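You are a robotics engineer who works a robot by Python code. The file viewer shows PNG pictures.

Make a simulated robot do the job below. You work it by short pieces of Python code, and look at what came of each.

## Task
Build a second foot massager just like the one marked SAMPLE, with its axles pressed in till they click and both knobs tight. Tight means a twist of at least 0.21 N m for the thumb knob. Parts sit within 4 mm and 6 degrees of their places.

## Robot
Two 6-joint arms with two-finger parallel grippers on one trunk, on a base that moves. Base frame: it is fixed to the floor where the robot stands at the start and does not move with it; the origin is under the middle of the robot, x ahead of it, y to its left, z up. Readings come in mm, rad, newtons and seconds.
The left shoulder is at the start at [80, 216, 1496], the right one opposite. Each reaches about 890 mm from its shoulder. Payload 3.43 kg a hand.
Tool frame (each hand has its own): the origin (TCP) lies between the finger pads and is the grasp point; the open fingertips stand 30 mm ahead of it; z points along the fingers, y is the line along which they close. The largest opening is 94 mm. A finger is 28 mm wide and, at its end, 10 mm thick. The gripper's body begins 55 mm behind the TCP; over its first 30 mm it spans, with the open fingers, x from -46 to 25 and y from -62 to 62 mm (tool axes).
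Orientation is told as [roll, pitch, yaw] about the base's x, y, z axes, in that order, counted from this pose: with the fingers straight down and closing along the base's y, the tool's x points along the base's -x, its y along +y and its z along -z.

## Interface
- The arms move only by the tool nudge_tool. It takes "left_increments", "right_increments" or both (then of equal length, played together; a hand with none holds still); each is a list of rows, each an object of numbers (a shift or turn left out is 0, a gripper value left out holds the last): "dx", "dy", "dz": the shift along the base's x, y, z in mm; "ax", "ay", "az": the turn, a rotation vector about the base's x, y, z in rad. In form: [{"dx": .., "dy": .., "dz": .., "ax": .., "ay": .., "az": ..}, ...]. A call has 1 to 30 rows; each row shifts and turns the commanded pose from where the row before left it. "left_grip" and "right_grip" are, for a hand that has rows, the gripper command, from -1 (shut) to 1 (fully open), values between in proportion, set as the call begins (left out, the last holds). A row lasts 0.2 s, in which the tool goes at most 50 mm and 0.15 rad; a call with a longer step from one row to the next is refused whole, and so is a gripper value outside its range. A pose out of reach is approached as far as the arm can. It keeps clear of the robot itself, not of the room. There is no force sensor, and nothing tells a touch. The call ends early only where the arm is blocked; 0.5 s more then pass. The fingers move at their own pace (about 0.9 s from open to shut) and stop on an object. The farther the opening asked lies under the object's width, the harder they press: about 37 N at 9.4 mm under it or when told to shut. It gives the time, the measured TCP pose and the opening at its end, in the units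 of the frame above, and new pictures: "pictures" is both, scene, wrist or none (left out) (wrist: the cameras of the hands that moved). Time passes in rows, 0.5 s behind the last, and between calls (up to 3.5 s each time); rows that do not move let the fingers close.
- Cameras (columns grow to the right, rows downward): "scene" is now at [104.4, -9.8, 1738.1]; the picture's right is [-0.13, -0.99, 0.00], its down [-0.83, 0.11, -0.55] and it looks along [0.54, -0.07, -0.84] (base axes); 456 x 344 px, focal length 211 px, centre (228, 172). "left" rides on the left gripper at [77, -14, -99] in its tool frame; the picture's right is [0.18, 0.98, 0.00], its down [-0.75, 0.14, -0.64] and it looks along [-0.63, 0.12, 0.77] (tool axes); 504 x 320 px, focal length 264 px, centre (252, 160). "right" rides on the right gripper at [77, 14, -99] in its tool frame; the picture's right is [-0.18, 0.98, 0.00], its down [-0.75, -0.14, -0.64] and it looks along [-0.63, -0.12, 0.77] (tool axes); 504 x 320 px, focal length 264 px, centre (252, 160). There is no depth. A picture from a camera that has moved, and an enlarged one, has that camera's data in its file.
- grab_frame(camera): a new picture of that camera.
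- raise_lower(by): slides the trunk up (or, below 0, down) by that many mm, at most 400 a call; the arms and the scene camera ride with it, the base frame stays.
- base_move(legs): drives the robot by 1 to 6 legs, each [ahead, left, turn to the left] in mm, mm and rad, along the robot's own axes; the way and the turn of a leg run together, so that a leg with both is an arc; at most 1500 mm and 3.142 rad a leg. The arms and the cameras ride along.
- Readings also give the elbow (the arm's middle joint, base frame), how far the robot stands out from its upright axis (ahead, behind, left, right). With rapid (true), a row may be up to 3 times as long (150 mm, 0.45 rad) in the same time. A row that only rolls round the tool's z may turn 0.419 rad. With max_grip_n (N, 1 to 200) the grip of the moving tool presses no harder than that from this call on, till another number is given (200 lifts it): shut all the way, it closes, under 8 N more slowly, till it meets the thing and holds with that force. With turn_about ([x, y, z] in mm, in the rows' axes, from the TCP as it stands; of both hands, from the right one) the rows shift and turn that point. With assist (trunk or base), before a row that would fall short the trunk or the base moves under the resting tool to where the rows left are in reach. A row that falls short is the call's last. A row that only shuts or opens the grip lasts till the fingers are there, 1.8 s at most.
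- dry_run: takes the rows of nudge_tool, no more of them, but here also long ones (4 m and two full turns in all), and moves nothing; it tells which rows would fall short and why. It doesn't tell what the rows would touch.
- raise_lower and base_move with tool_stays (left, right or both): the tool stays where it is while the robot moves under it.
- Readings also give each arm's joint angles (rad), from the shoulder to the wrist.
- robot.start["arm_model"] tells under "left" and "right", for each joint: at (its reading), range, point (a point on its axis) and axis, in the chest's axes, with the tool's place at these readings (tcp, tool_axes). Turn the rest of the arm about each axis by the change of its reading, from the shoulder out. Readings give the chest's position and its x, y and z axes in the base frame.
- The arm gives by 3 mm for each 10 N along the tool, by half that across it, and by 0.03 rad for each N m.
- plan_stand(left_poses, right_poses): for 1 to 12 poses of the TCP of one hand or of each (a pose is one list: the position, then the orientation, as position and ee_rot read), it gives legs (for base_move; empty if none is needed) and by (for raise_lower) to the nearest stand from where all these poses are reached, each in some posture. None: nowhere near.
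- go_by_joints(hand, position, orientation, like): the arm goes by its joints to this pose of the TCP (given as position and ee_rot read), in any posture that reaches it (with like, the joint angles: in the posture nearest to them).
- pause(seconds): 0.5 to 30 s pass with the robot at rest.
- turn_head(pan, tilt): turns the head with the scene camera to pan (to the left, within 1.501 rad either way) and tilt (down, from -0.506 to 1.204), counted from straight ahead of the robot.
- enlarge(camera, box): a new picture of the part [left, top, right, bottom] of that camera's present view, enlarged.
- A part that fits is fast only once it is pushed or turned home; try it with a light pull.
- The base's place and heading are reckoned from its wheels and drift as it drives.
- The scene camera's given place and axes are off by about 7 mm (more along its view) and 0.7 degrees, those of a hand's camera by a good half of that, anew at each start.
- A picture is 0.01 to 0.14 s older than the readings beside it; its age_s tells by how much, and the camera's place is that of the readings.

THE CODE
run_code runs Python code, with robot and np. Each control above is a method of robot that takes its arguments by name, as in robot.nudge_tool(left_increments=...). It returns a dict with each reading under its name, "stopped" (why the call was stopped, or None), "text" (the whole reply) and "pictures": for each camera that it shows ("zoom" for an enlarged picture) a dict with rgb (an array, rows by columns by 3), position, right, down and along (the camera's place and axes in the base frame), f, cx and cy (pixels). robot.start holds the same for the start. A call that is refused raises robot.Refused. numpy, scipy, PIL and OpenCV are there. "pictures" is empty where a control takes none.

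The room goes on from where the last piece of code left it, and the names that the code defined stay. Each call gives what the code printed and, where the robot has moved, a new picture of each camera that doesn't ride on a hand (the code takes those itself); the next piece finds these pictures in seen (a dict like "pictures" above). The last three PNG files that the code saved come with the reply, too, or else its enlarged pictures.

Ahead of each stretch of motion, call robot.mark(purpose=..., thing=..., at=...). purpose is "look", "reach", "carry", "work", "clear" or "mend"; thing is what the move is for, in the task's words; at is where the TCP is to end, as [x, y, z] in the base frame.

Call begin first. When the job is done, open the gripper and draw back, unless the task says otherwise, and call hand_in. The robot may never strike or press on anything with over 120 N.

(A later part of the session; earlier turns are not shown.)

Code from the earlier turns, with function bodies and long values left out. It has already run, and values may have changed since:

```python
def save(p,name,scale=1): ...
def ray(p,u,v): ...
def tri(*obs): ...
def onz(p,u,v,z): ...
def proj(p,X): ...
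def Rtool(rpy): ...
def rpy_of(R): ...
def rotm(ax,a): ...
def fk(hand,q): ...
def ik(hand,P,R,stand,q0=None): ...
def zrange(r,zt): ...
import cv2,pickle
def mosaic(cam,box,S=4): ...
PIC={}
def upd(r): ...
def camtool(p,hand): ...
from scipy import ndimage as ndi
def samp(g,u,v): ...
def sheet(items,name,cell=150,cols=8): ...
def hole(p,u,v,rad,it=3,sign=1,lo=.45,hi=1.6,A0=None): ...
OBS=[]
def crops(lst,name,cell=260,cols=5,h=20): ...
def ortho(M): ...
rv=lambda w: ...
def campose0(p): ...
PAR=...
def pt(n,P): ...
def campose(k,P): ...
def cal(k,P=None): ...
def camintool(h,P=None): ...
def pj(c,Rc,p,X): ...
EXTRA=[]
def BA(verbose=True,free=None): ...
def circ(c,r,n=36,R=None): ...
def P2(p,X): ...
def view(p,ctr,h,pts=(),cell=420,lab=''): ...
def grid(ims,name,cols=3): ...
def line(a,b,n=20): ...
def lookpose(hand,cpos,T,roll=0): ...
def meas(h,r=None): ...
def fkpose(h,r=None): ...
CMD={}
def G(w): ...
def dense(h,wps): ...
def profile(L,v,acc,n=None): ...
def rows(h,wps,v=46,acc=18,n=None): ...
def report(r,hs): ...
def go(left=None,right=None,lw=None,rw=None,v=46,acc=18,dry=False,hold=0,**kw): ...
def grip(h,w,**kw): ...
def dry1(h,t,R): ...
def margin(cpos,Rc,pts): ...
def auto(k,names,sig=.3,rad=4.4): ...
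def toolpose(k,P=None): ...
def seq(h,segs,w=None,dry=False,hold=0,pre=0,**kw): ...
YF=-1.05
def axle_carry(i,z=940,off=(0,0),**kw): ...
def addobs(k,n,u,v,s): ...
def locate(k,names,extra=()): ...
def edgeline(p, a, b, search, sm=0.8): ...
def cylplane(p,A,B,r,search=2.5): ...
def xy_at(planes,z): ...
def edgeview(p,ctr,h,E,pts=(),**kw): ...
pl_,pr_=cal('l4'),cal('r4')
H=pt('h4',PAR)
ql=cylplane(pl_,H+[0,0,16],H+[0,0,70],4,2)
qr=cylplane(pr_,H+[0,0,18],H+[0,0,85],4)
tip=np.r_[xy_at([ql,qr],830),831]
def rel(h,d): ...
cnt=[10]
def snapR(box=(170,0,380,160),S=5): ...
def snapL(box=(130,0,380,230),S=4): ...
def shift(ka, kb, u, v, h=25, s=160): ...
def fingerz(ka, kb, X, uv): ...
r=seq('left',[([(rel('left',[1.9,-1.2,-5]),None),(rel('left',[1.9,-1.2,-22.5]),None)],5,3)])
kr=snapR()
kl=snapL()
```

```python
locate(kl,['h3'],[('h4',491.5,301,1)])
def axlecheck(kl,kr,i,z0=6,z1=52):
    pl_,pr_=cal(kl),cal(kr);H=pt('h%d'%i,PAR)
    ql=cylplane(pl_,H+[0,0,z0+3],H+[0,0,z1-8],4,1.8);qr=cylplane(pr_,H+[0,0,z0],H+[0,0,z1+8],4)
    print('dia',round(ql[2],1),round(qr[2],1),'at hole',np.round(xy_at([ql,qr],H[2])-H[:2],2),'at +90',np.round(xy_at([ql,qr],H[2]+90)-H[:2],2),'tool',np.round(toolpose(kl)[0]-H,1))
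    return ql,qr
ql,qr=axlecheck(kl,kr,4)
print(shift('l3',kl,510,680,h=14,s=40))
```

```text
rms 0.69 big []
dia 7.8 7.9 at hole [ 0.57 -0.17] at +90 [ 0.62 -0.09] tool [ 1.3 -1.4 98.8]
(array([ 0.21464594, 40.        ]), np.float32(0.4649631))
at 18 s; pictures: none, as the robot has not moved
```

```python
robot.mark(purpose='work',thing='press the axle home',at=[568.3,-444.8,907.5])
r=seq('left',[([(rel('left',[-.5,.2,-8]),None)],3,3)])
kr0,kl0=kr,kl;kr=snapR();kl=snapL();locate(kr,['h1','h2','h3']);locate(kl,['h3'],[('h4',*P2(cal(kl),pt('h4',PAR)),30)])
print(fingerz(kr0,kr,[555,-452],(272,520)))
crops([('l3',510,680,50),(kl0,510,680,50),(kl,510,680,50)],'a.png',cell=400,cols=3)
save(PIC[kr],'c.png')
```

```text
left t 19.2 cmd [ 568.3 -444.8  907.5] meas-cmd [ 0.8 -0.9 11.5] fk-cmd [-0.3 -0.3  8.8] rot [-1. -3.  1.] w 6.8 chest z 1424.8 q [-0.658, 0.471, 0.0, 1.22, 0.0, -1.689, 0.138]
rms 0.62 big []
rms 0.26 big []
(array([-0.08,  0.12, -1.  ]), 0.99)
at 19 s; pictures: scene, a.png, c.png
```

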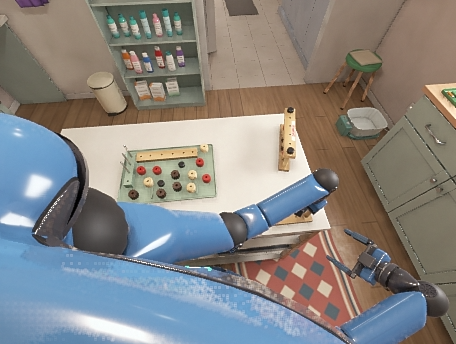

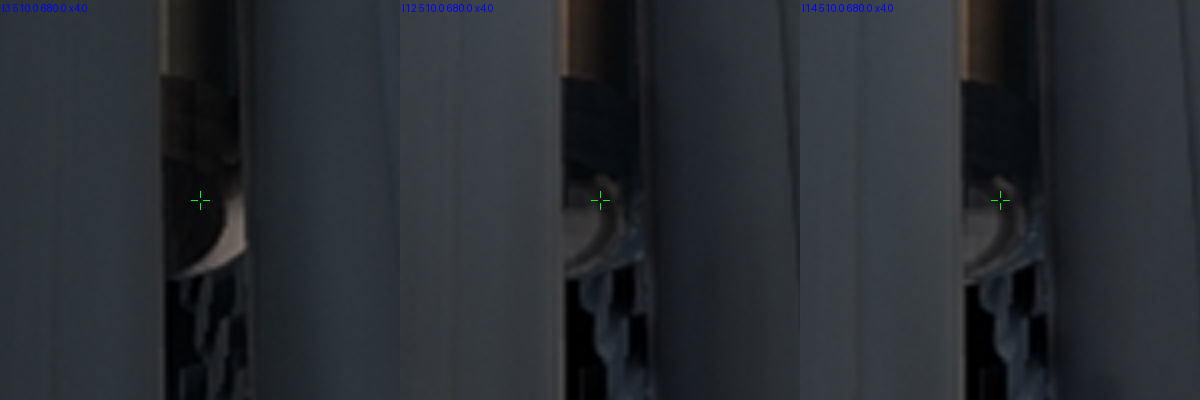

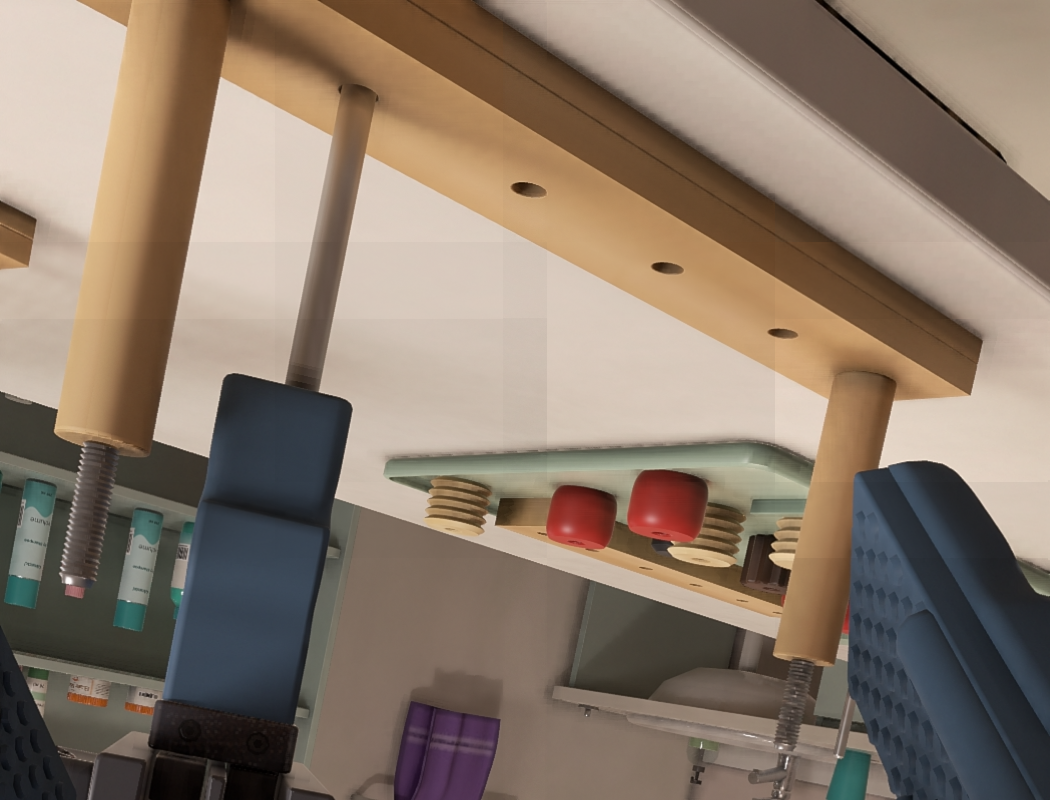

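```python
pl_=cal('l4');H=pt('h3',PAR);pr_=cal('r2');zf=PAR['frame'][3]
ims=[view(pl_,H,8,[circ(H,4.4),circ(H-[0,0,10],4.4),circ(H-[0,0,13],4.4)])]
fx=PAR['frame'][0]
ims.append(view(pr_,[fx-25,-400,zf-8],22,[line([fx-25,-430,zf-d],[fx-25,-370,zf-d]) for d in (0,10,16)]))
s2_=pt('s2',PAR);ims.append(view(pr_,s2_-[0,0,15],25,[circ(s2_,3),circ([*s2_[:2],zf+92],10),circ([*s2_[:2],zf+92+16],4)]))
grid(ims,'a.png')
PIC['s3']=mosaic('scene',[262,100,310,175],6)
crops([('s2',947,288,14),('s2',948,231,14),('s0_tray',924,55,12),('s0_tray',920,12,12),('s1',1010,247,14),('s1',1010,193,14)],'b.png',cell=300,cols=3)
save(PIC['s3'],'c.png',2)
```

```text
at 19 s; pictures: a.png, b.png, c.png
```

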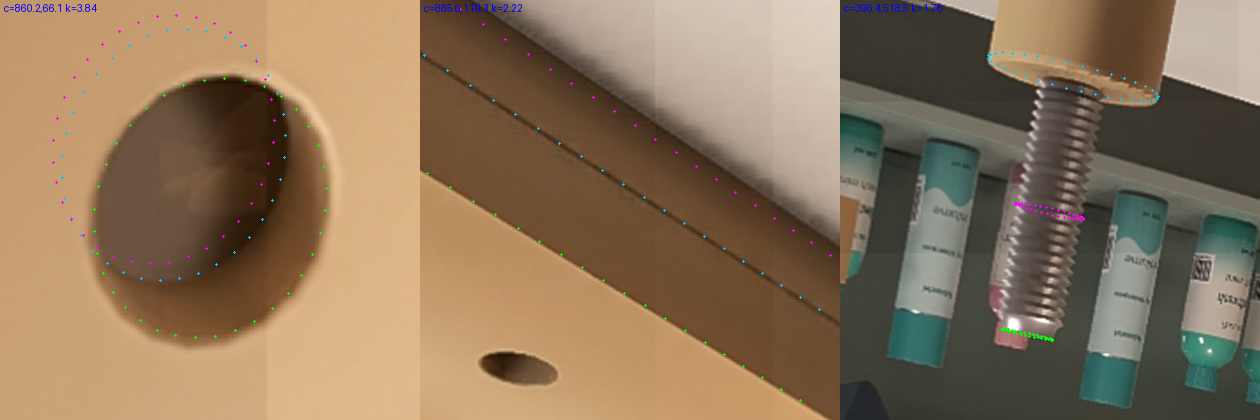

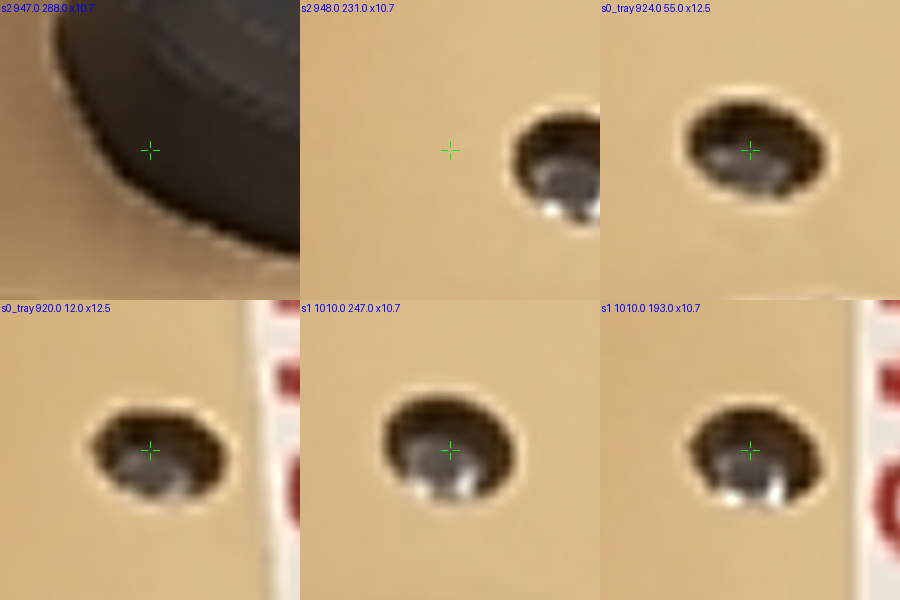

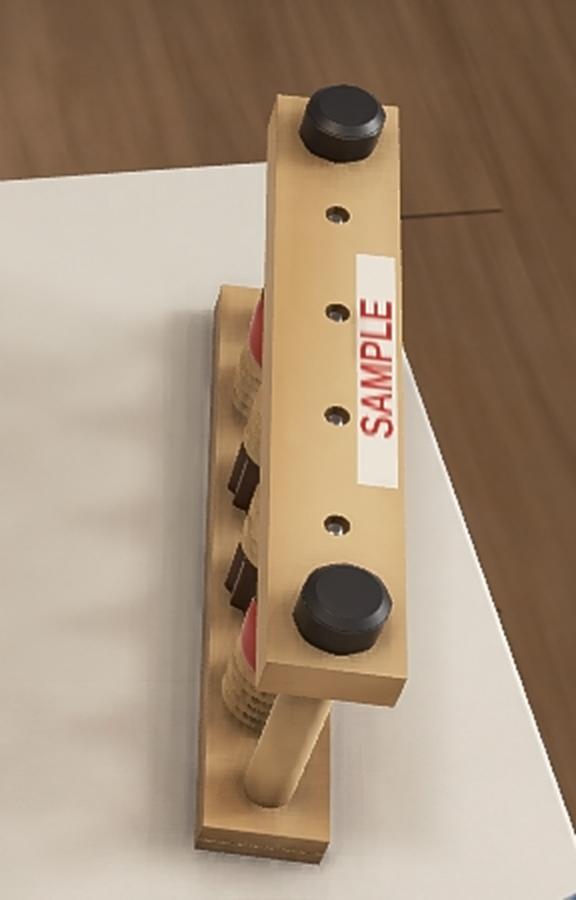

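```python
robot.mark(purpose='work',thing='light pull on the axle',at=[568.3,-444.8,920.3])
r=seq('left',[([(rel('left',[0,0,12.8]),None)],5,4)])
kr0=kr;kr=snapR();kl=snapL()
def moved(ka,kb):
    # shifts (px) of fixed tray patch and frame patches in the right picture
    return {n:np.round(shift(ka,kb,u,v,h=22,s=40)[0],1).tolist() for n,(u,v) in dict(tray=(585,515),post2=(110,452),h3=(535,192),h1=(788,335),corner=(975,345)).items()}
print(moved('r4',kr),'finger',shift('r4',kr,268,605,45)[0],'when pressed',shift('r4',kr0,268,605,45)[0],moved('r4',kr0))
save(PIC[kr],'c.png')
```

```text
left t 20.4 cmd [ 568.3 -444.8  920.3] meas-cmd [ 1.4  0.5 -0.5] fk-cmd [1.3 1.5 0.6] rot [-9. -1. -0.] w 6.8 chest z 1426.1 q [-0.656, 0.459, 0.0, 1.253, 0.002, -1.705, 0.134]
{'tray': [-0.3, -0.4], 'post2': [1.0, 14.2], 'h3': [-1.5, 11.2], 'h1': [-1.4, 7.3], 'corner': [-0.5, -0.4]} finger [ -0.74693003 -84.10659298] when pressed [  -9.24279416 -101.12742013] {'tray': [-2.9, -1.7], 'post2': [-7.6, -5.3], 'h3': [-6.4, -3.1], 'h1': [-5.3, -2.2], 'corner': [-5.3, -2.1]}
at 20 s; pictures: scene, c.png
```

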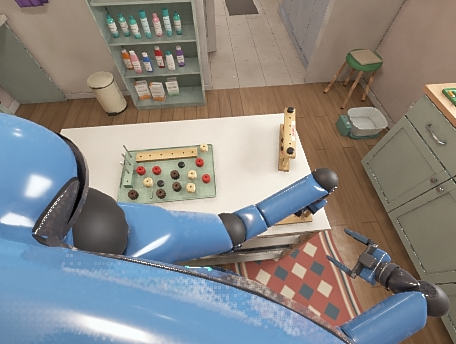

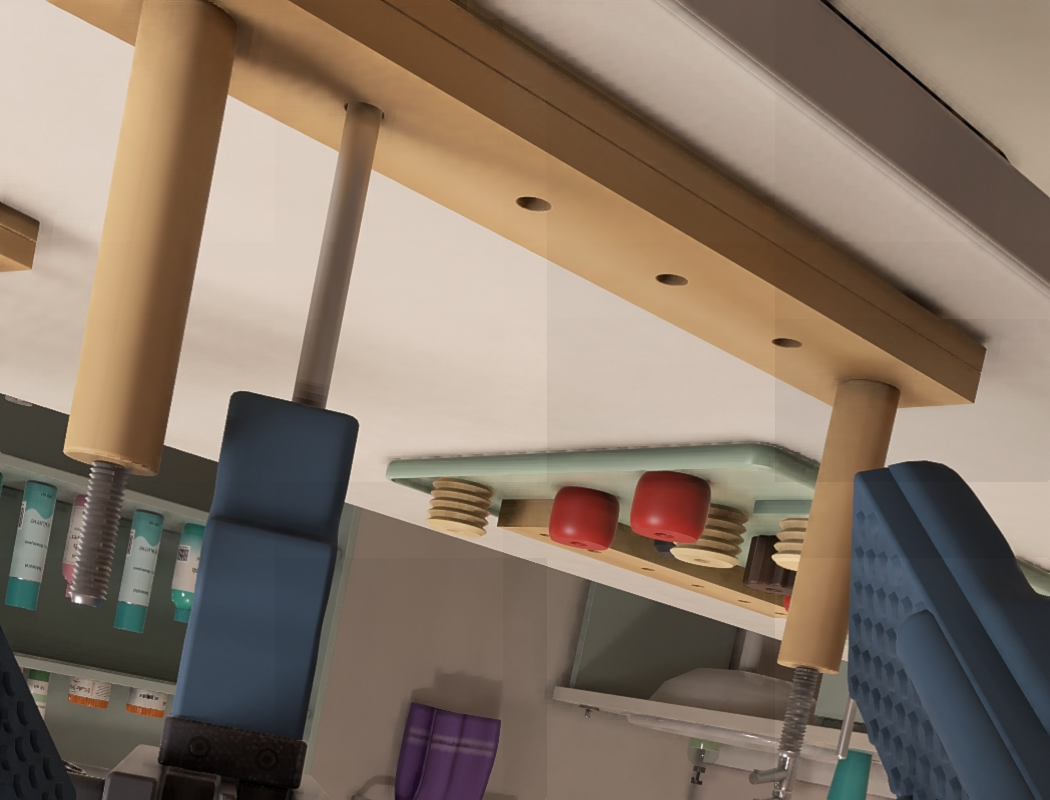

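```python
robot.mark(purpose='work',thing='set the frame down after the pull',at=[568.3,-444.8,916.5])
seq('left',[([(rel('left',[0,0,-3.8]),None)],3,3)])
def axle_reach(n,off=(.6,.7),**kw):
    p=CMD['left'][0];A=PAR[n]+off
    return seq('left',[([([p[0],p[1],p[2]+38],None)],28,20),[([p[0]+50,p[1]+12,964],[0,0,YF]),([735,-215,965],[0,0,-.8]),([810,-10,966],[0,0,-.45]),([max(A[0]-20,812),170,966],[0,0,-.12]),([A[0],A[1],960],[0,0,0])],([([A[0],A[1],914],None)],22,14)],w=34,pre=3,**kw)
robot.mark(purpose='reach',thing='second axle',at=[842.6,272,914])
r=axle_reach('a2')
kl=snapL((60,0,380,230));save(PIC[kl],'b.png');kr=snapR((110,0,380,160));save(PIC[kr],'c.png')
```

```text
left t 21.0 cmd [ 568.3 -444.8  916.5] meas-cmd [1.6 0.9 0.9] fk-cmd [1.4 0.8 2.2] rot [-4. -3.  1.] w 6.8 chest z 1426.3 q [-0.658, 0.463, 0.0, 1.239, -0.002, -1.698, 0.136]
Traceback (most recent call last):
  File "code29", line 7, in <module>
    r=axle_reach('a2')
  File "code29", line 5, in axle_reach
    return seq('left',[([([p[0],p[1],p[2]+38],None)],28,20),[([p[0]+50,p[1]+12,964],[0,0,YF]),([735,-215,965],[0,0,-.8]),([810,-10,966],[0,0,-.45]),([max(A[0]-20,812),170,966],[0,0,-.12]),([A[0],A[1],960],[0,0,0])],([([A[0],A[1],914],None)],22,14)],w=34,pre=3,**kw)
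  File "code22", line 7, in seq
    t=robot.dry_run(**{h+'_increments':rr})['text']
      ~~~~~~~~~~~~~^^^^^^^^^^^^^^^^^^^^^^^^
Refused: the rows must be a list of 1 to 30 entries
at 21 s; pictures: scene
```

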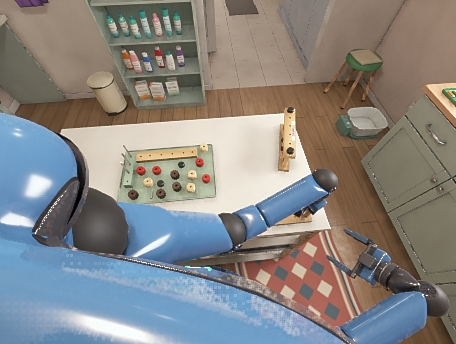

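```python
def axle_reach(n,off=(.6,.7),**kw):
    p=CMD['left'][0];A=PAR[n]+off
    return seq('left',[([([p[0],p[1],p[2]+40],None)],28,22),([([p[0]+50,p[1]+15,964],[0,0,YF]),([735,-215,965],[0,0,-.8]),([810,-10,966],[0,0,-.45]),([max(A[0]-20,812),170,966],[0,0,-.12]),([A[0],A[1],960],[0,0,0])],48,22),([([A[0],A[1],914],None)],22,16)],**kw)
robot.mark(purpose='clear',thing='first axle',at=list(CMD['left'][0]))
grip('left',34)
robot.mark(purpose='reach',thing='second axle',at=[842.6,272,914])
r=axle_reach('a2')
kl=snapL((60,0,380,230));save(PIC[kl],'b.png');kr=snapR((110,0,380,160));save(PIC[kr],'c.png')
```

```text
left t 22.0 cmd [ 568.3 -444.8  916.5] meas-cmd [1.4 0.5 0.6] fk-cmd [ 0.5 -0.2  2. ] rot [-3. -4.  1.] w 33.8 chest z 1426.2 q [-0.66, 0.463, 0.0, 1.239, -0.002, -1.696, 0.138]
left t 27.5 cmd [842.3 272.  914. ] meas-cmd [ 1.9 -0.2 -1.1] fk-cmd [2.  1.5 1.5] rot [-2.  1.  0.] w 33.8 chest z 1426.2 q [1.002, 0.501, 0.0, 1.168, 0.002, -1.669, -0.473]
at 28 s; pictures: scene, b.png, c.png
```

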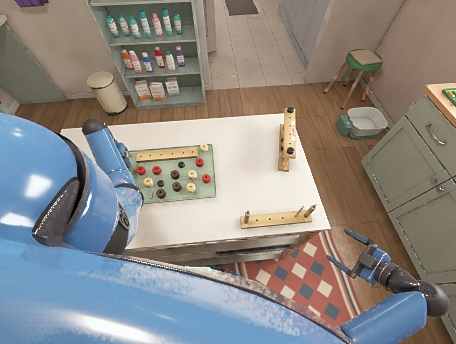

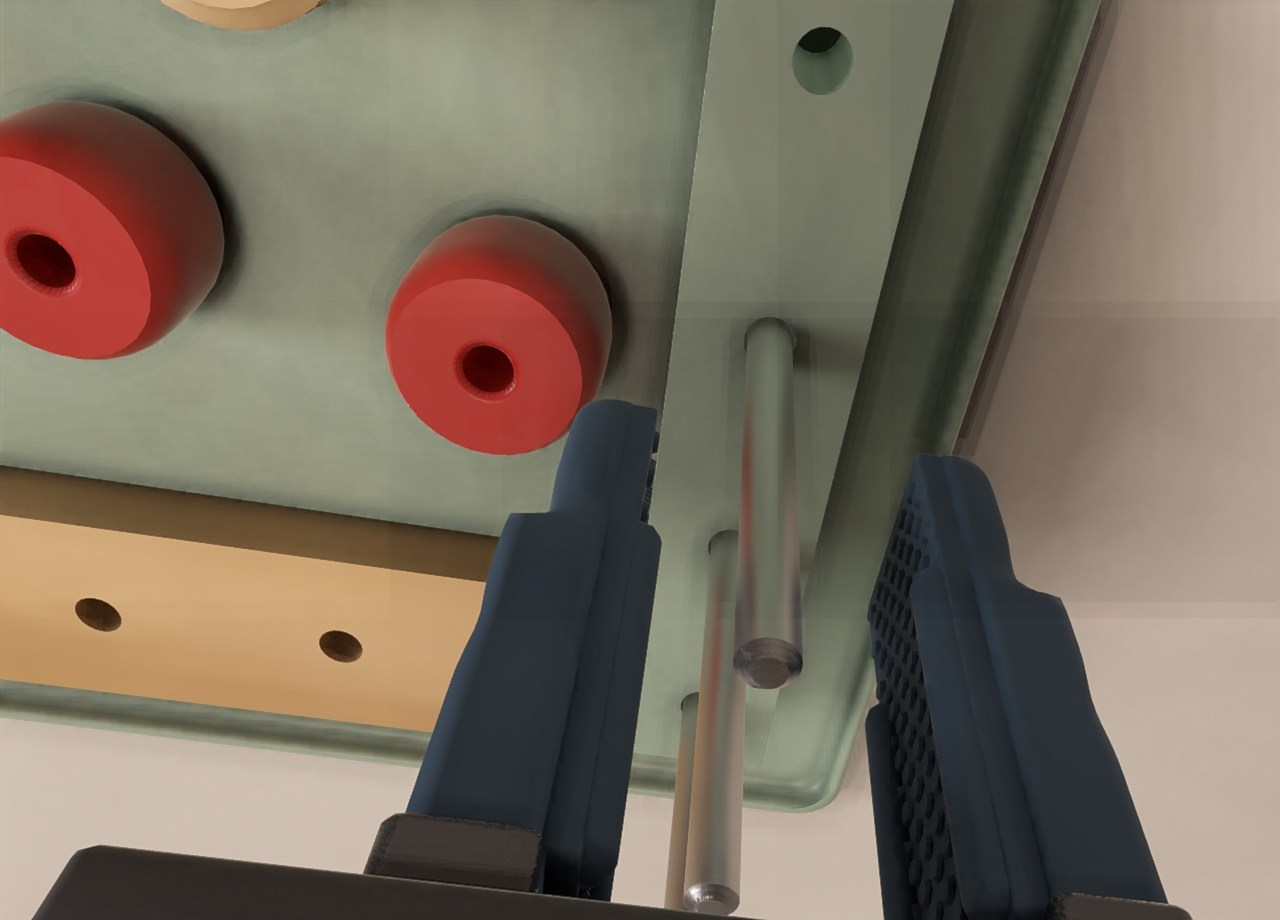

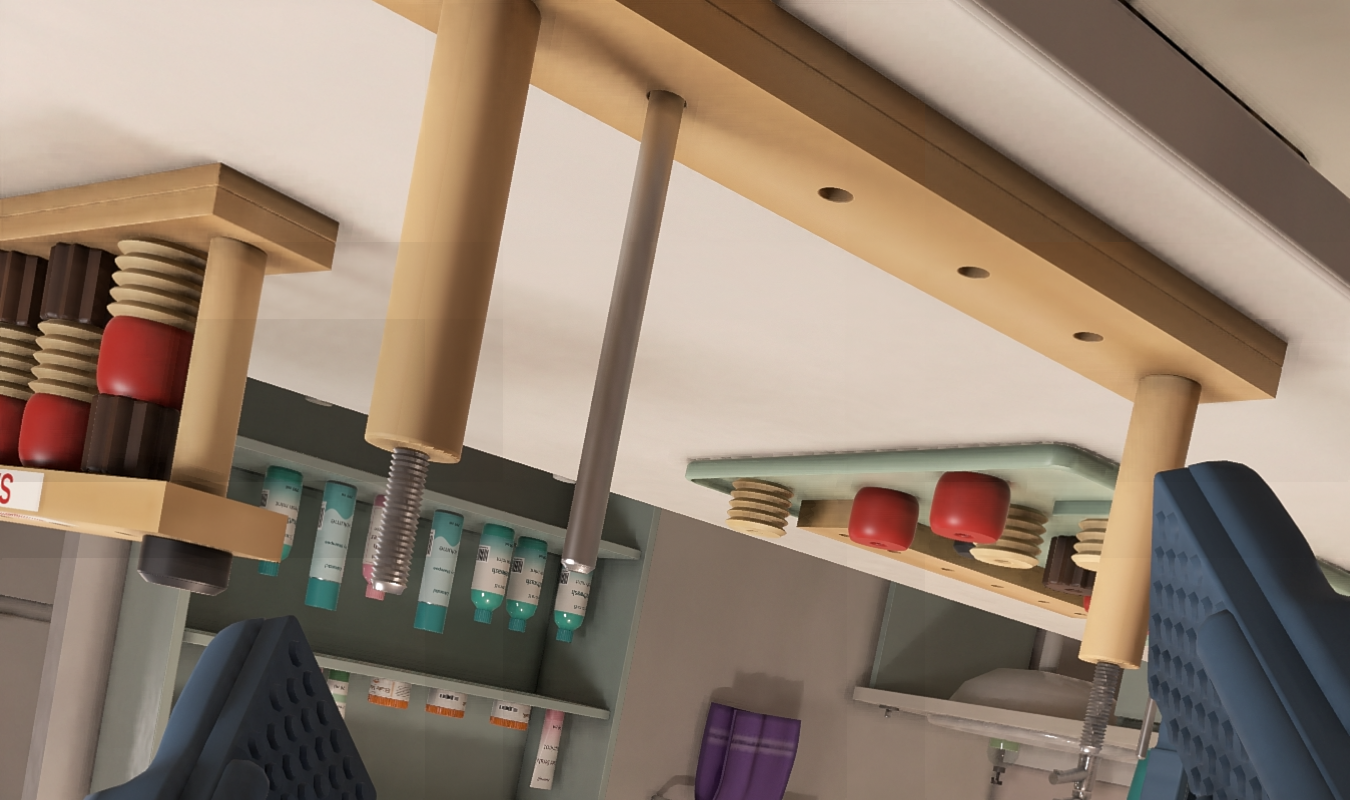

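```python
def tray_in_tool(k,u,v,ztool=None,y0=False):
    p=PIC[k];c,Rc=camintool(p['cam']);d=Rc@[(u-p['cx'])/p['f'],(v-p['cy'])/p['f'],1];return np.round(c+d*(ztool-c[2])/d[2],2)
def toolview(k):
    p=dict(PIC[k]);c,Rc=camintool(p['cam']);p.update(position=c,right=Rc[:,0],down=Rc[:,1],along=Rc[:,2]);return p
locate(kl,['R1','R2','b1','b2'],[('k1',823,61,1),('a2',768,664,1),('a3',711.5,898,1)])
t,R=toolpose(kl);print('tool',np.round(t,1),'true-cmd',np.round(t-CMD['left'][0],1),'axle in tool',np.round(R.T@(pt('a2',PAR)-t),1))
print('axle top z',[onz(cal(kr),575,572,z) for z in (927,)], tri((cal(kr),575,572),(dict(position=np.r_[pt('h4',PAR)[:2],0],along=np.array([0,0,1.]),right=np.zeros(3),down=np.zeros(3),f=1,cx=0,cy=0),0,0)))
```

```text
rms 17.95 big [('l17', 'b1', [53.9, 40.0])]
tool [843.8 272.1 915.1] true-cmd [1.5 0.1 1.1] axle in tool [ 2.1 -0.8 -7.8]
axle top z [array([ 570.5, -440.1,  927. ])] (array([ 566.2, -443.5,  927.5]), [0.7, 0.7])
at 28 s; pictures: none, as the robot has not moved
```

```python
FR0=PAR['frame'].copy()
def locate(k,names,extra=(),frame=False,others=()):
    it=auto(k,names)
    for n,u,v,s in extra: addobs(k,n,u,v,s)
    keep=OBS[:];ks=[k]+list(others);OBS[:]=[o for o in OBS if o[0] in ks]
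    for q in ks: PAR.setdefault('e_'+q,np.zeros(6))
    f0=PAR['frame'].copy();EXTRA[:]=[lambda P:(P['frame']-f0)/[1.5,1.5,.008,.01]] if frame else []
    free=['e_'+q for q in ks]+(['frame'] if frame else [])
    BA(False,free=free)
    bad=[o for o in OBS if np.abs(P2(cal(o[0]),pt(o[1],PAR))-o[2:4]).max()>7*o[4]]
    if bad:
        ids={id(o) for o in bad};OBS[:]=[o for o in OBS if id(o) not in ids];keep=[o for o in keep if id(o) not in ids];BA(False,free=free)
    OBS[:]=keep;EXTRA[:]=[];return it
robot.mark(purpose='reach',thing='second axle',at=list(CMD['left'][0]))
grip('left',0)
def axle_carry(i,z=938,off=(0,0),**kw):
    p=CMD['left'][0];H=pt('h%d'%i,PAR);mid=[735,-215,960] if i>2 else [745,-185,960]
    return seq('left',[([([p[0],p[1],p[2]+46],None)],25,16),([([max(p[0]-25,812),150,966],[0,0,-.15]),([810,-10,966],[0,0,-.45]),(mid,[0,0,-.8]),([H[0]+45,H[1]+10,z+6],[0,0,YF]),([H[0]+off[0],H[1]+off[1],z],[0,0,YF])],48,18)],**kw)
robot.mark(purpose='carry',thing='second axle',at=[567,-391,938])
r=axle_carry(3,937,off=(.5,-2.0))
kl=snapL((130,0,380,160),5);save(PIC[kl],'b.png');kr=snapR();save(PIC[kr],'c.png')
```

```text
left t 28.5 cmd [842.3 272.  914. ] meas-cmd [ 2.  -0.4 -1.5] fk-cmd [2.2 0.2 0.9] rot [-2.  1.  0.] w 6.4 chest z 1426.2 q [1.0, 0.501, 0.0, 1.166, 0.002, -1.669, -0.473]
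left t 33.5 cmd [ 567.2 -392.1  937. ] meas-cmd [ 2.9 -0.9  0.1] fk-cmd [3.3 1.2 0.4] rot [ 5. -2.  4.] w 6.4 chest z 1426.2 q [-0.614, 0.326, 0.0, 1.51, -0.003, -1.838, 0.098]
at 34 s; pictures: scene, b.png, c.png
```

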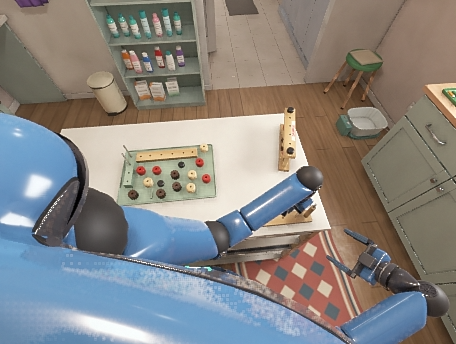

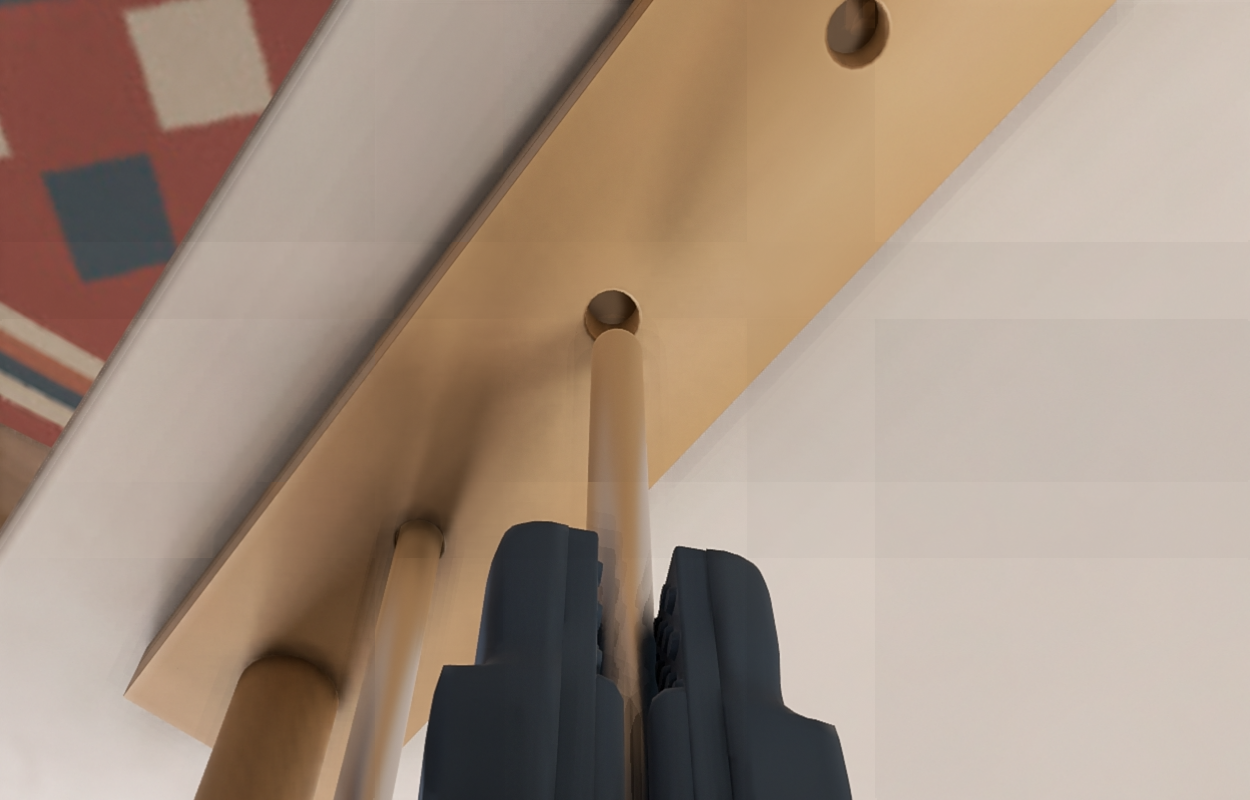

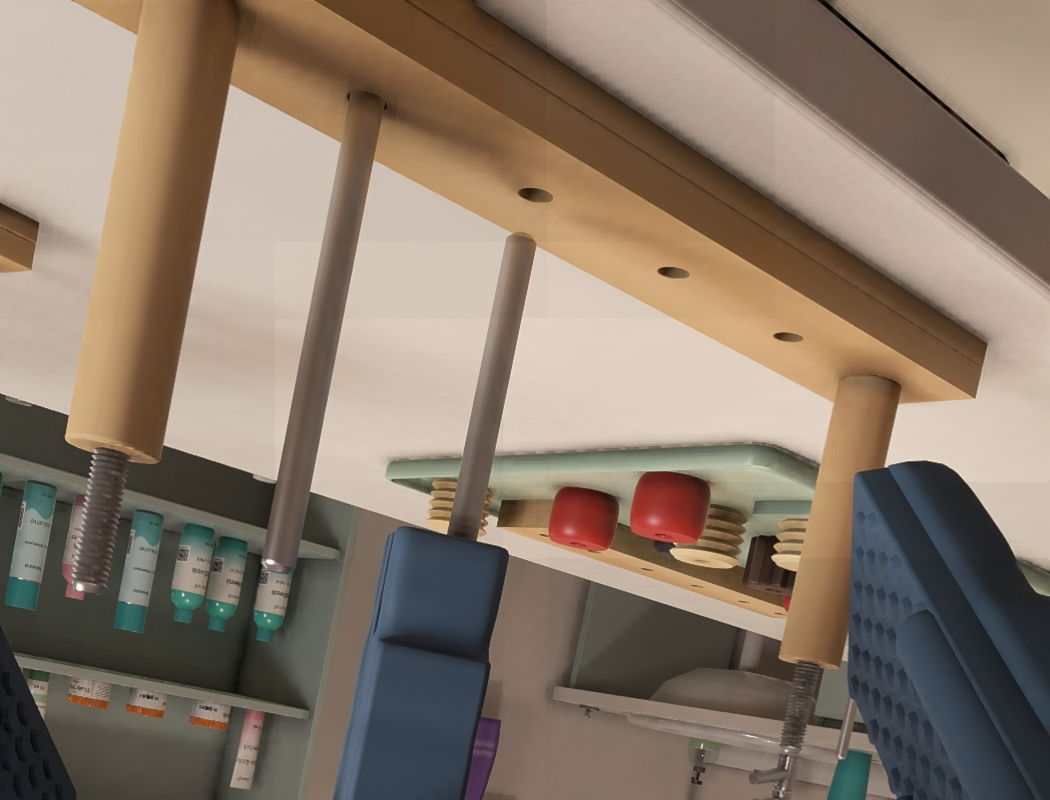

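```python
def axle_hover(i,kl,kr,luv,lother,guess=(0,0)):
    locate(kr,['h%d'%j for j in range(1,i+1)])
    it=locate(kl,lother,[('h%d'%i,*luv,.8)],frame=True,others=[kr])
    pl_,pr_=cal(kl),cal(kr);H=pt('h%d'%i,PAR);g=np.r_[guess,0]
    for _ in range(2):
        ql=cylplane(pl_,H+g+[0,0,16],H+g+[0,0,70],4,2.5 if _==0 else 1.2);qr=cylplane(pr_,H+g+[0,0,16],H+g+[0,0,80],4,3 if _==0 else 1.2)
        g=np.r_[xy_at([ql,qr],860)-H[:2],0]
    e=xy_at([ql,qr],828)-H[:2];t=toolpose(kl)[0]
    print('frame',np.round(PAR['frame'],3),'dia',round(ql[2],1),round(qr[2],1),'tip',np.round(e,2),'top',np.round(xy_at([ql,qr],900)-H[:2],2),'tool',np.round(t-H,1),'true-cmd',np.round(t-CMD['left'][0],1))
    tip=np.r_[H[:2]+e,t[2]-108]
    grid([edgeview(pl_,H+[0,0,25],18,ql[3],[circ(H,4.4),circ(tip+[0,0,2],4)],cell=500),edgeview(pr_,H+[0,0,15],22,qr[3],[circ(H,4.4),circ(tip+[0,0,2],4)],cell=500)],'a.png')
    return e
e=axle_hover(3,kl,kr,(612,316),['h2'],(2,-1))
```

```text
rms 0.31 big []
rms 0.3 big []
frame [ 567.064 -362.428   -1.572  818.997] dia 7.9 7.8 tip [ 1.43 -0.56] top [ 1.35 -0.63] tool [  2.4  -3.  118.6] true-cmd [ 2.3 -0.4  0.6]
at 34 s; pictures: a.png
```

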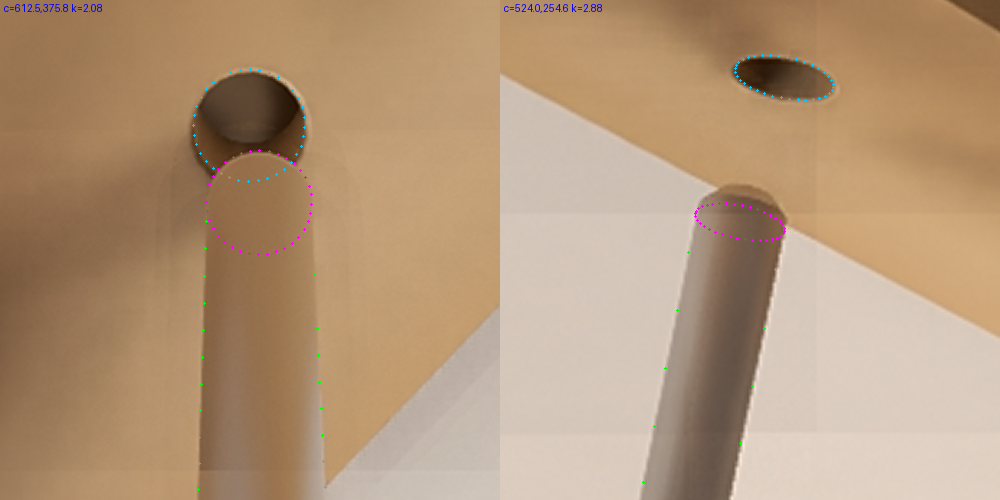

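```python
def axle_press(i,e,kr_ref,dz=30):
    c=rel('left',[-e[0]-.3,-e[1]+.1,-dz]);robot.mark(purpose='work',thing='press the axle home',at=list(c))
    seq('left',[([(c+[0,0,dz-5],None),(c,None)],5,3)])
    k1=snapR();k2=snapL();locate(k1,['h%d'%j for j in range(1,i)]+[],[]) if i>1 else None
    return k1,k2
kh=kr
k1,k2=axle_press(3,e,kh)
locate(k2,['h2']);print('tool above base',np.round(toolpose(k2)[0]-pt('h3',PAR),1),fingerz(kh,k1,[555,-398],(435,645)))
save(PIC[k1],'c.png');crops([(kl,640,850,60),(k2,510,680,50)],'a.png',cell=400,cols=3)
```

```text
left t 35.4 cmd [ 565.4 -391.5  907. ] meas-cmd [ 0.8 -3.1  3.1] fk-cmd [ 1.  -1.9  4.1] rot [ 3. -7.  5.] w 6.8 chest z 1425.9 q [-0.627, 0.318, 0.0, 1.44, -0.01, -1.759, 0.108]
rms 1.17 big []
rms 0.22 big []
tool above base [ 0.1 -4.6 91.6] (array([  1.05,  -1.32, -26.99]), 0.93)
at 35 s; pictures: scene, c.png, a.png
```

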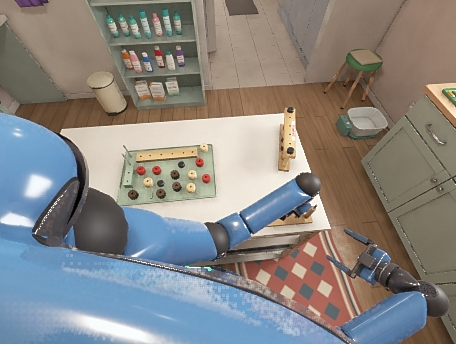

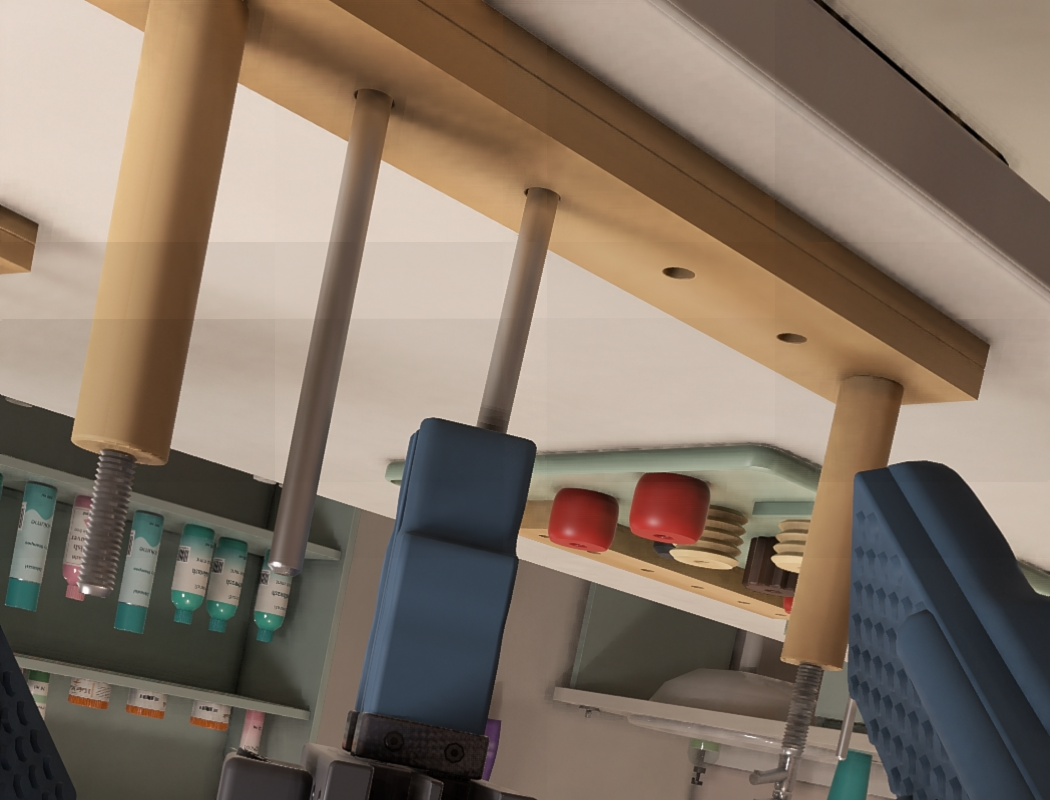

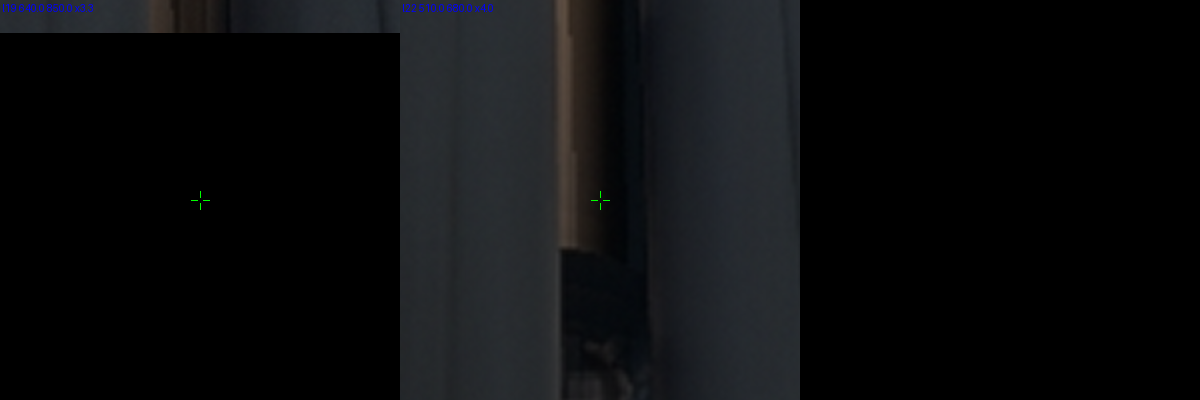

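```python
k3=snapL((215,120,300,215),6)
im=PIC[k3]['rgb'].astype(float);PIC['tmp']=dict(PIC[k3],rgb=np.clip(255*(im/110)**.8,0,255).astype(np.uint8))
tv=toolview('tmp')
grid([view(tv,[2,0,-15],12,[circ([2.3,0,z],4) for z in (-14,)]+[circ([2.3,0,-16],2)],cell=600)],'a.png')
locate(k1,['h1','h2']);locate(k2,['h2'],[],frame=True,others=[k1]);print(PAR['frame'])
save(PIC[k2],'b.png')
```

```text
rms 1.18 big []
rms 0.43 big []
[ 565.55506239 -362.12723764   -1.57952992  818.99722981]
at 35 s; pictures: a.png, b.png
```

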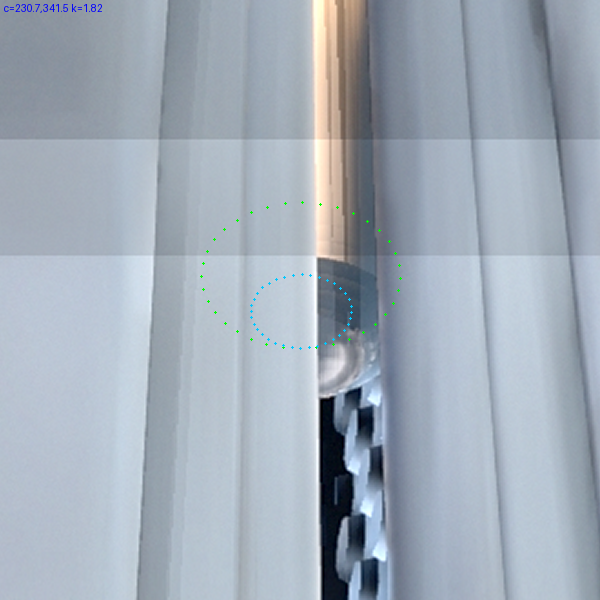

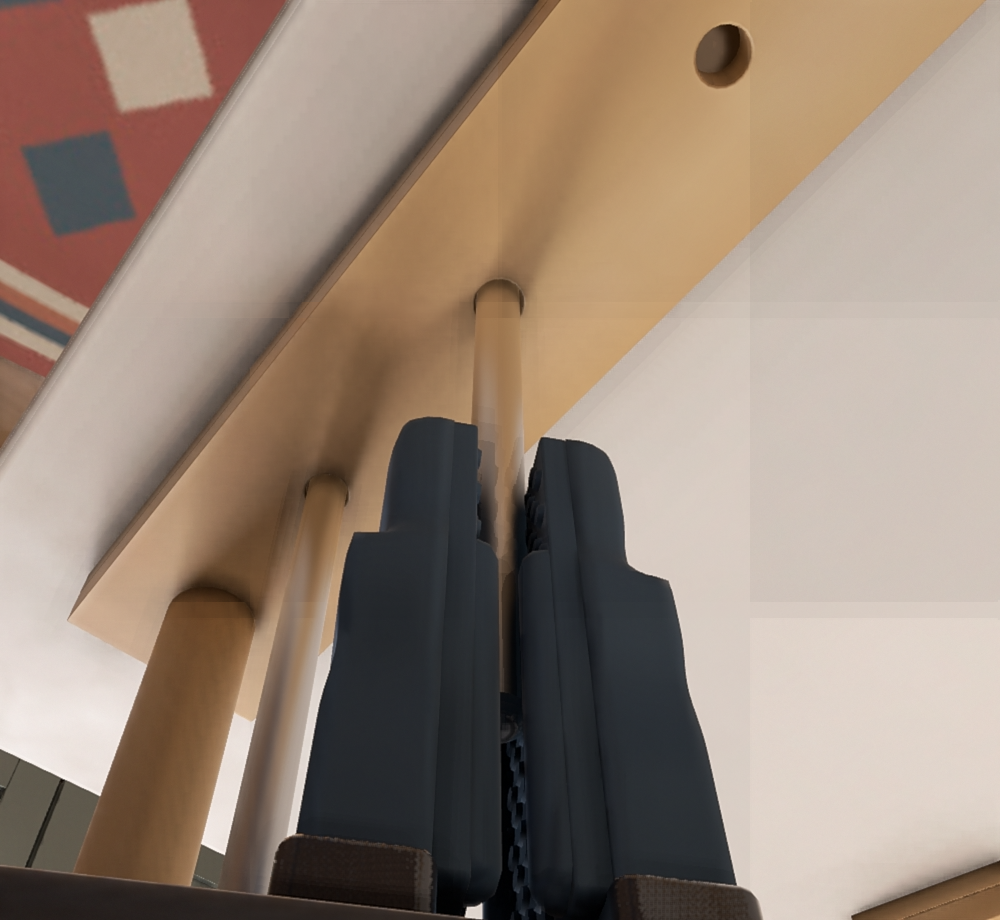

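```python
robot.mark(purpose='work',thing='press the axle home',at=list(rel('left',[0,0,-7])))
seq('left',[([(rel('left',[0,0,-7.3]),None)],3,3)])
k4=snapR();k5=snapL();locate(k4,['h1','h2']);locate(k5,['h2'])
print('tool above base',np.round(toolpose(k5)[0]-pt('h3',PAR),1),fingerz(k1,k4,[555,-398],(462,540)))
crops([(k2,510,725,40),(k5,510,725,40)],'a.png',cell=400,cols=3)
```

```text
left t 36.3 cmd [ 565.4 -391.5  899.7] meas-cmd [ 0.7 -2.8 10.6] fk-cmd [ 0.6 -1.6 11.4] rot [-1. -4.  5.] w 6.8 chest z 1426.7 q [-0.621, 0.319, 0.0, 1.433, 0.0, -1.751, 0.105]
rms 0.35 big []
rms 0.28 big []
tool above base [ 0.7 -2.4 91.2] (array([-1.29,  1.59,  0.3 ]), 0.99)
at 36 s; pictures: scene, a.png
```

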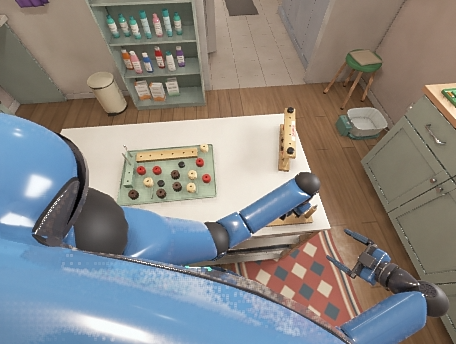

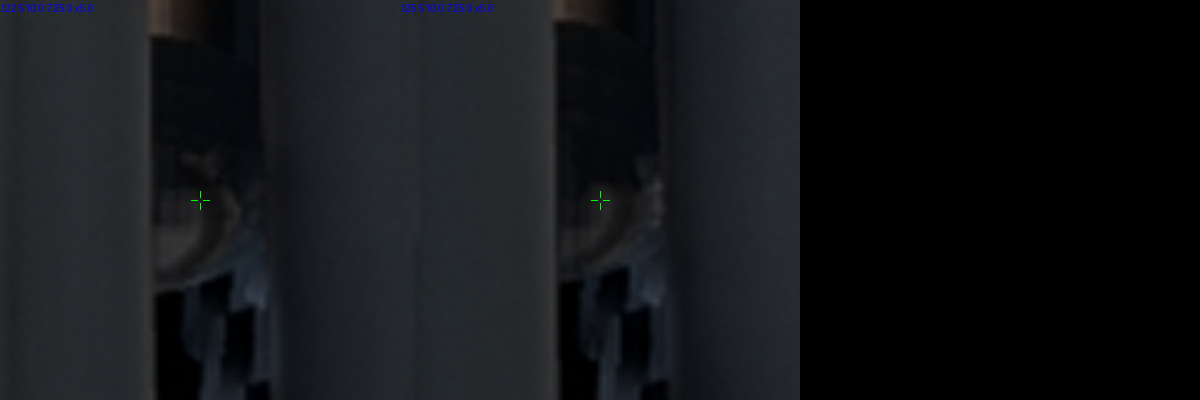

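```python
robot.mark(purpose='work',thing='light pull on the axle',at=list(rel('left',[0,0,13.3])))
seq('left',[([(rel('left',[0,0,13.3]),None)],5,4)])
k6=snapR()
def moved(ka,kb):
    return {n:np.round(shift(ka,kb,u,v,h=22,s=40)[0],1).tolist() for n,(u,v) in dict(tray=(670,505),post2=(115,452),h4=(368,100),h1=(788,335),post1=(810,660)).items()}
print(moved(k1,k6),'finger',shift(k1,k6,462,540,45)[0])
save(PIC[k6],'c.png')
```

```text
left t 37.6 cmd [ 565.4 -391.5  913. ] meas-cmd [ 1.3 -1.4 -0.6] fk-cmd [ 0.4 -1.5 -0.1] rot [ 2. -1.  7.] w 6.8 chest z 1425.1 q [-0.623, 0.314, 0.0, 1.454, -0.002, -1.768, 0.106]
{'tray': [1.0, -1.3], 'post2': [-3.2, 4.9], 'h4': [-0.9, 4.7], 'h1': [-1.9, 6.4], 'post1': [-2.1, 6.7]} finger [4.76615362 7.3796936 ]
at 38 s; pictures: scene, c.png
```

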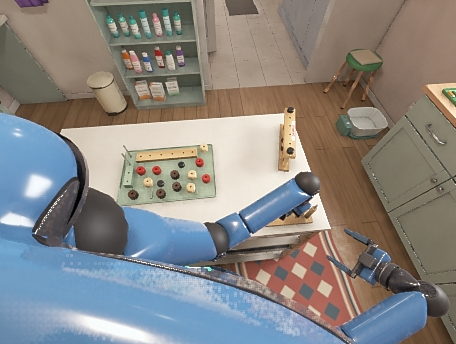

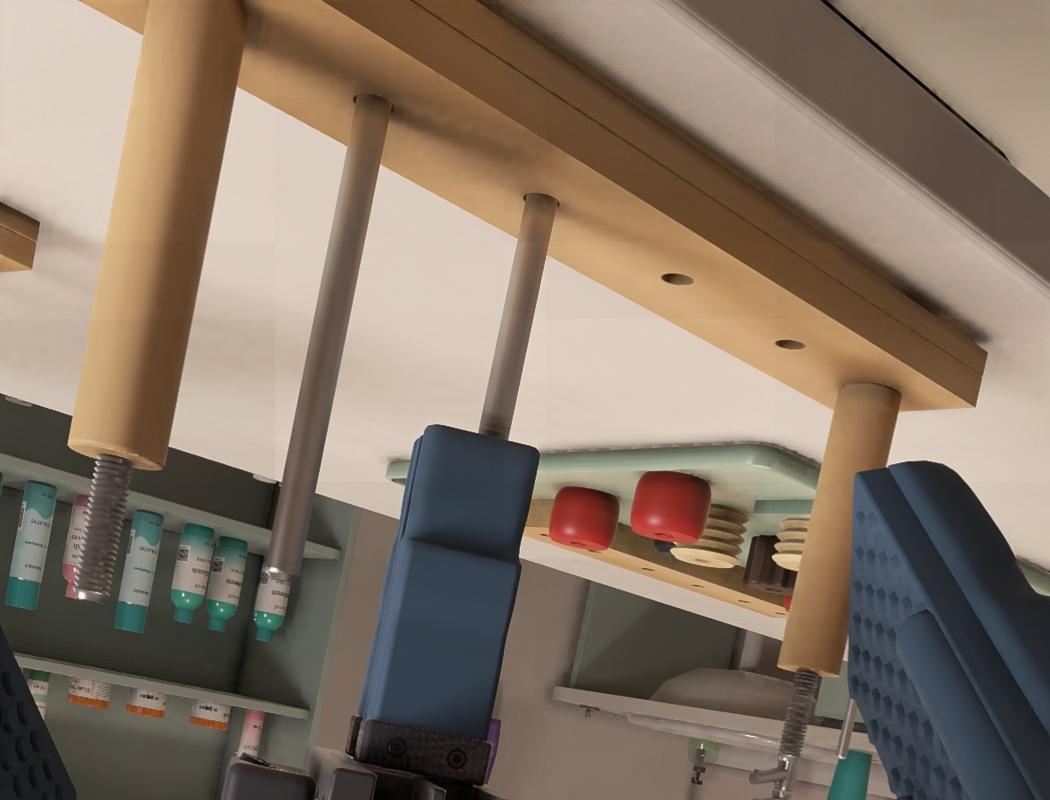

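```python
robot.mark(purpose='work',thing='set the frame down after the pull',at=list(rel('left',[0,0,-3.2])))
seq('left',[([(rel('left',[0,0,-3.2]),None)],3,3)])
robot.mark(purpose='clear',thing='second axle',at=list(CMD['left'][0]))
grip('left',34)
kl=snapL();kr=snapR();save(PIC[kl],'b.png');save(PIC[kr],'c.png')
```

```text
left t 38.2 cmd [ 565.4 -391.5  909.8] meas-cmd [ 1.2 -1.2  1.3] fk-cmd [ 1.  -0.6  0.1] rot [1. 1. 7.] w 6.8 chest z 1425.2 q [-0.621, 0.311, 0.0, 1.449, -0.002, -1.759, 0.103]
left t 39.0 cmd [ 565.4 -391.5  909.8] meas-cmd [ 0.9 -1.7  0.9] fk-cmd [ 0.5 -0.7  0.8] rot [-1. -1.  7.] w 33.5 chest z 1425.2 q [-0.621, 0.312, 0.0, 1.449, 0.0, -1.761, 0.103]
at 39 s; pictures: scene, b.png, c.png
```

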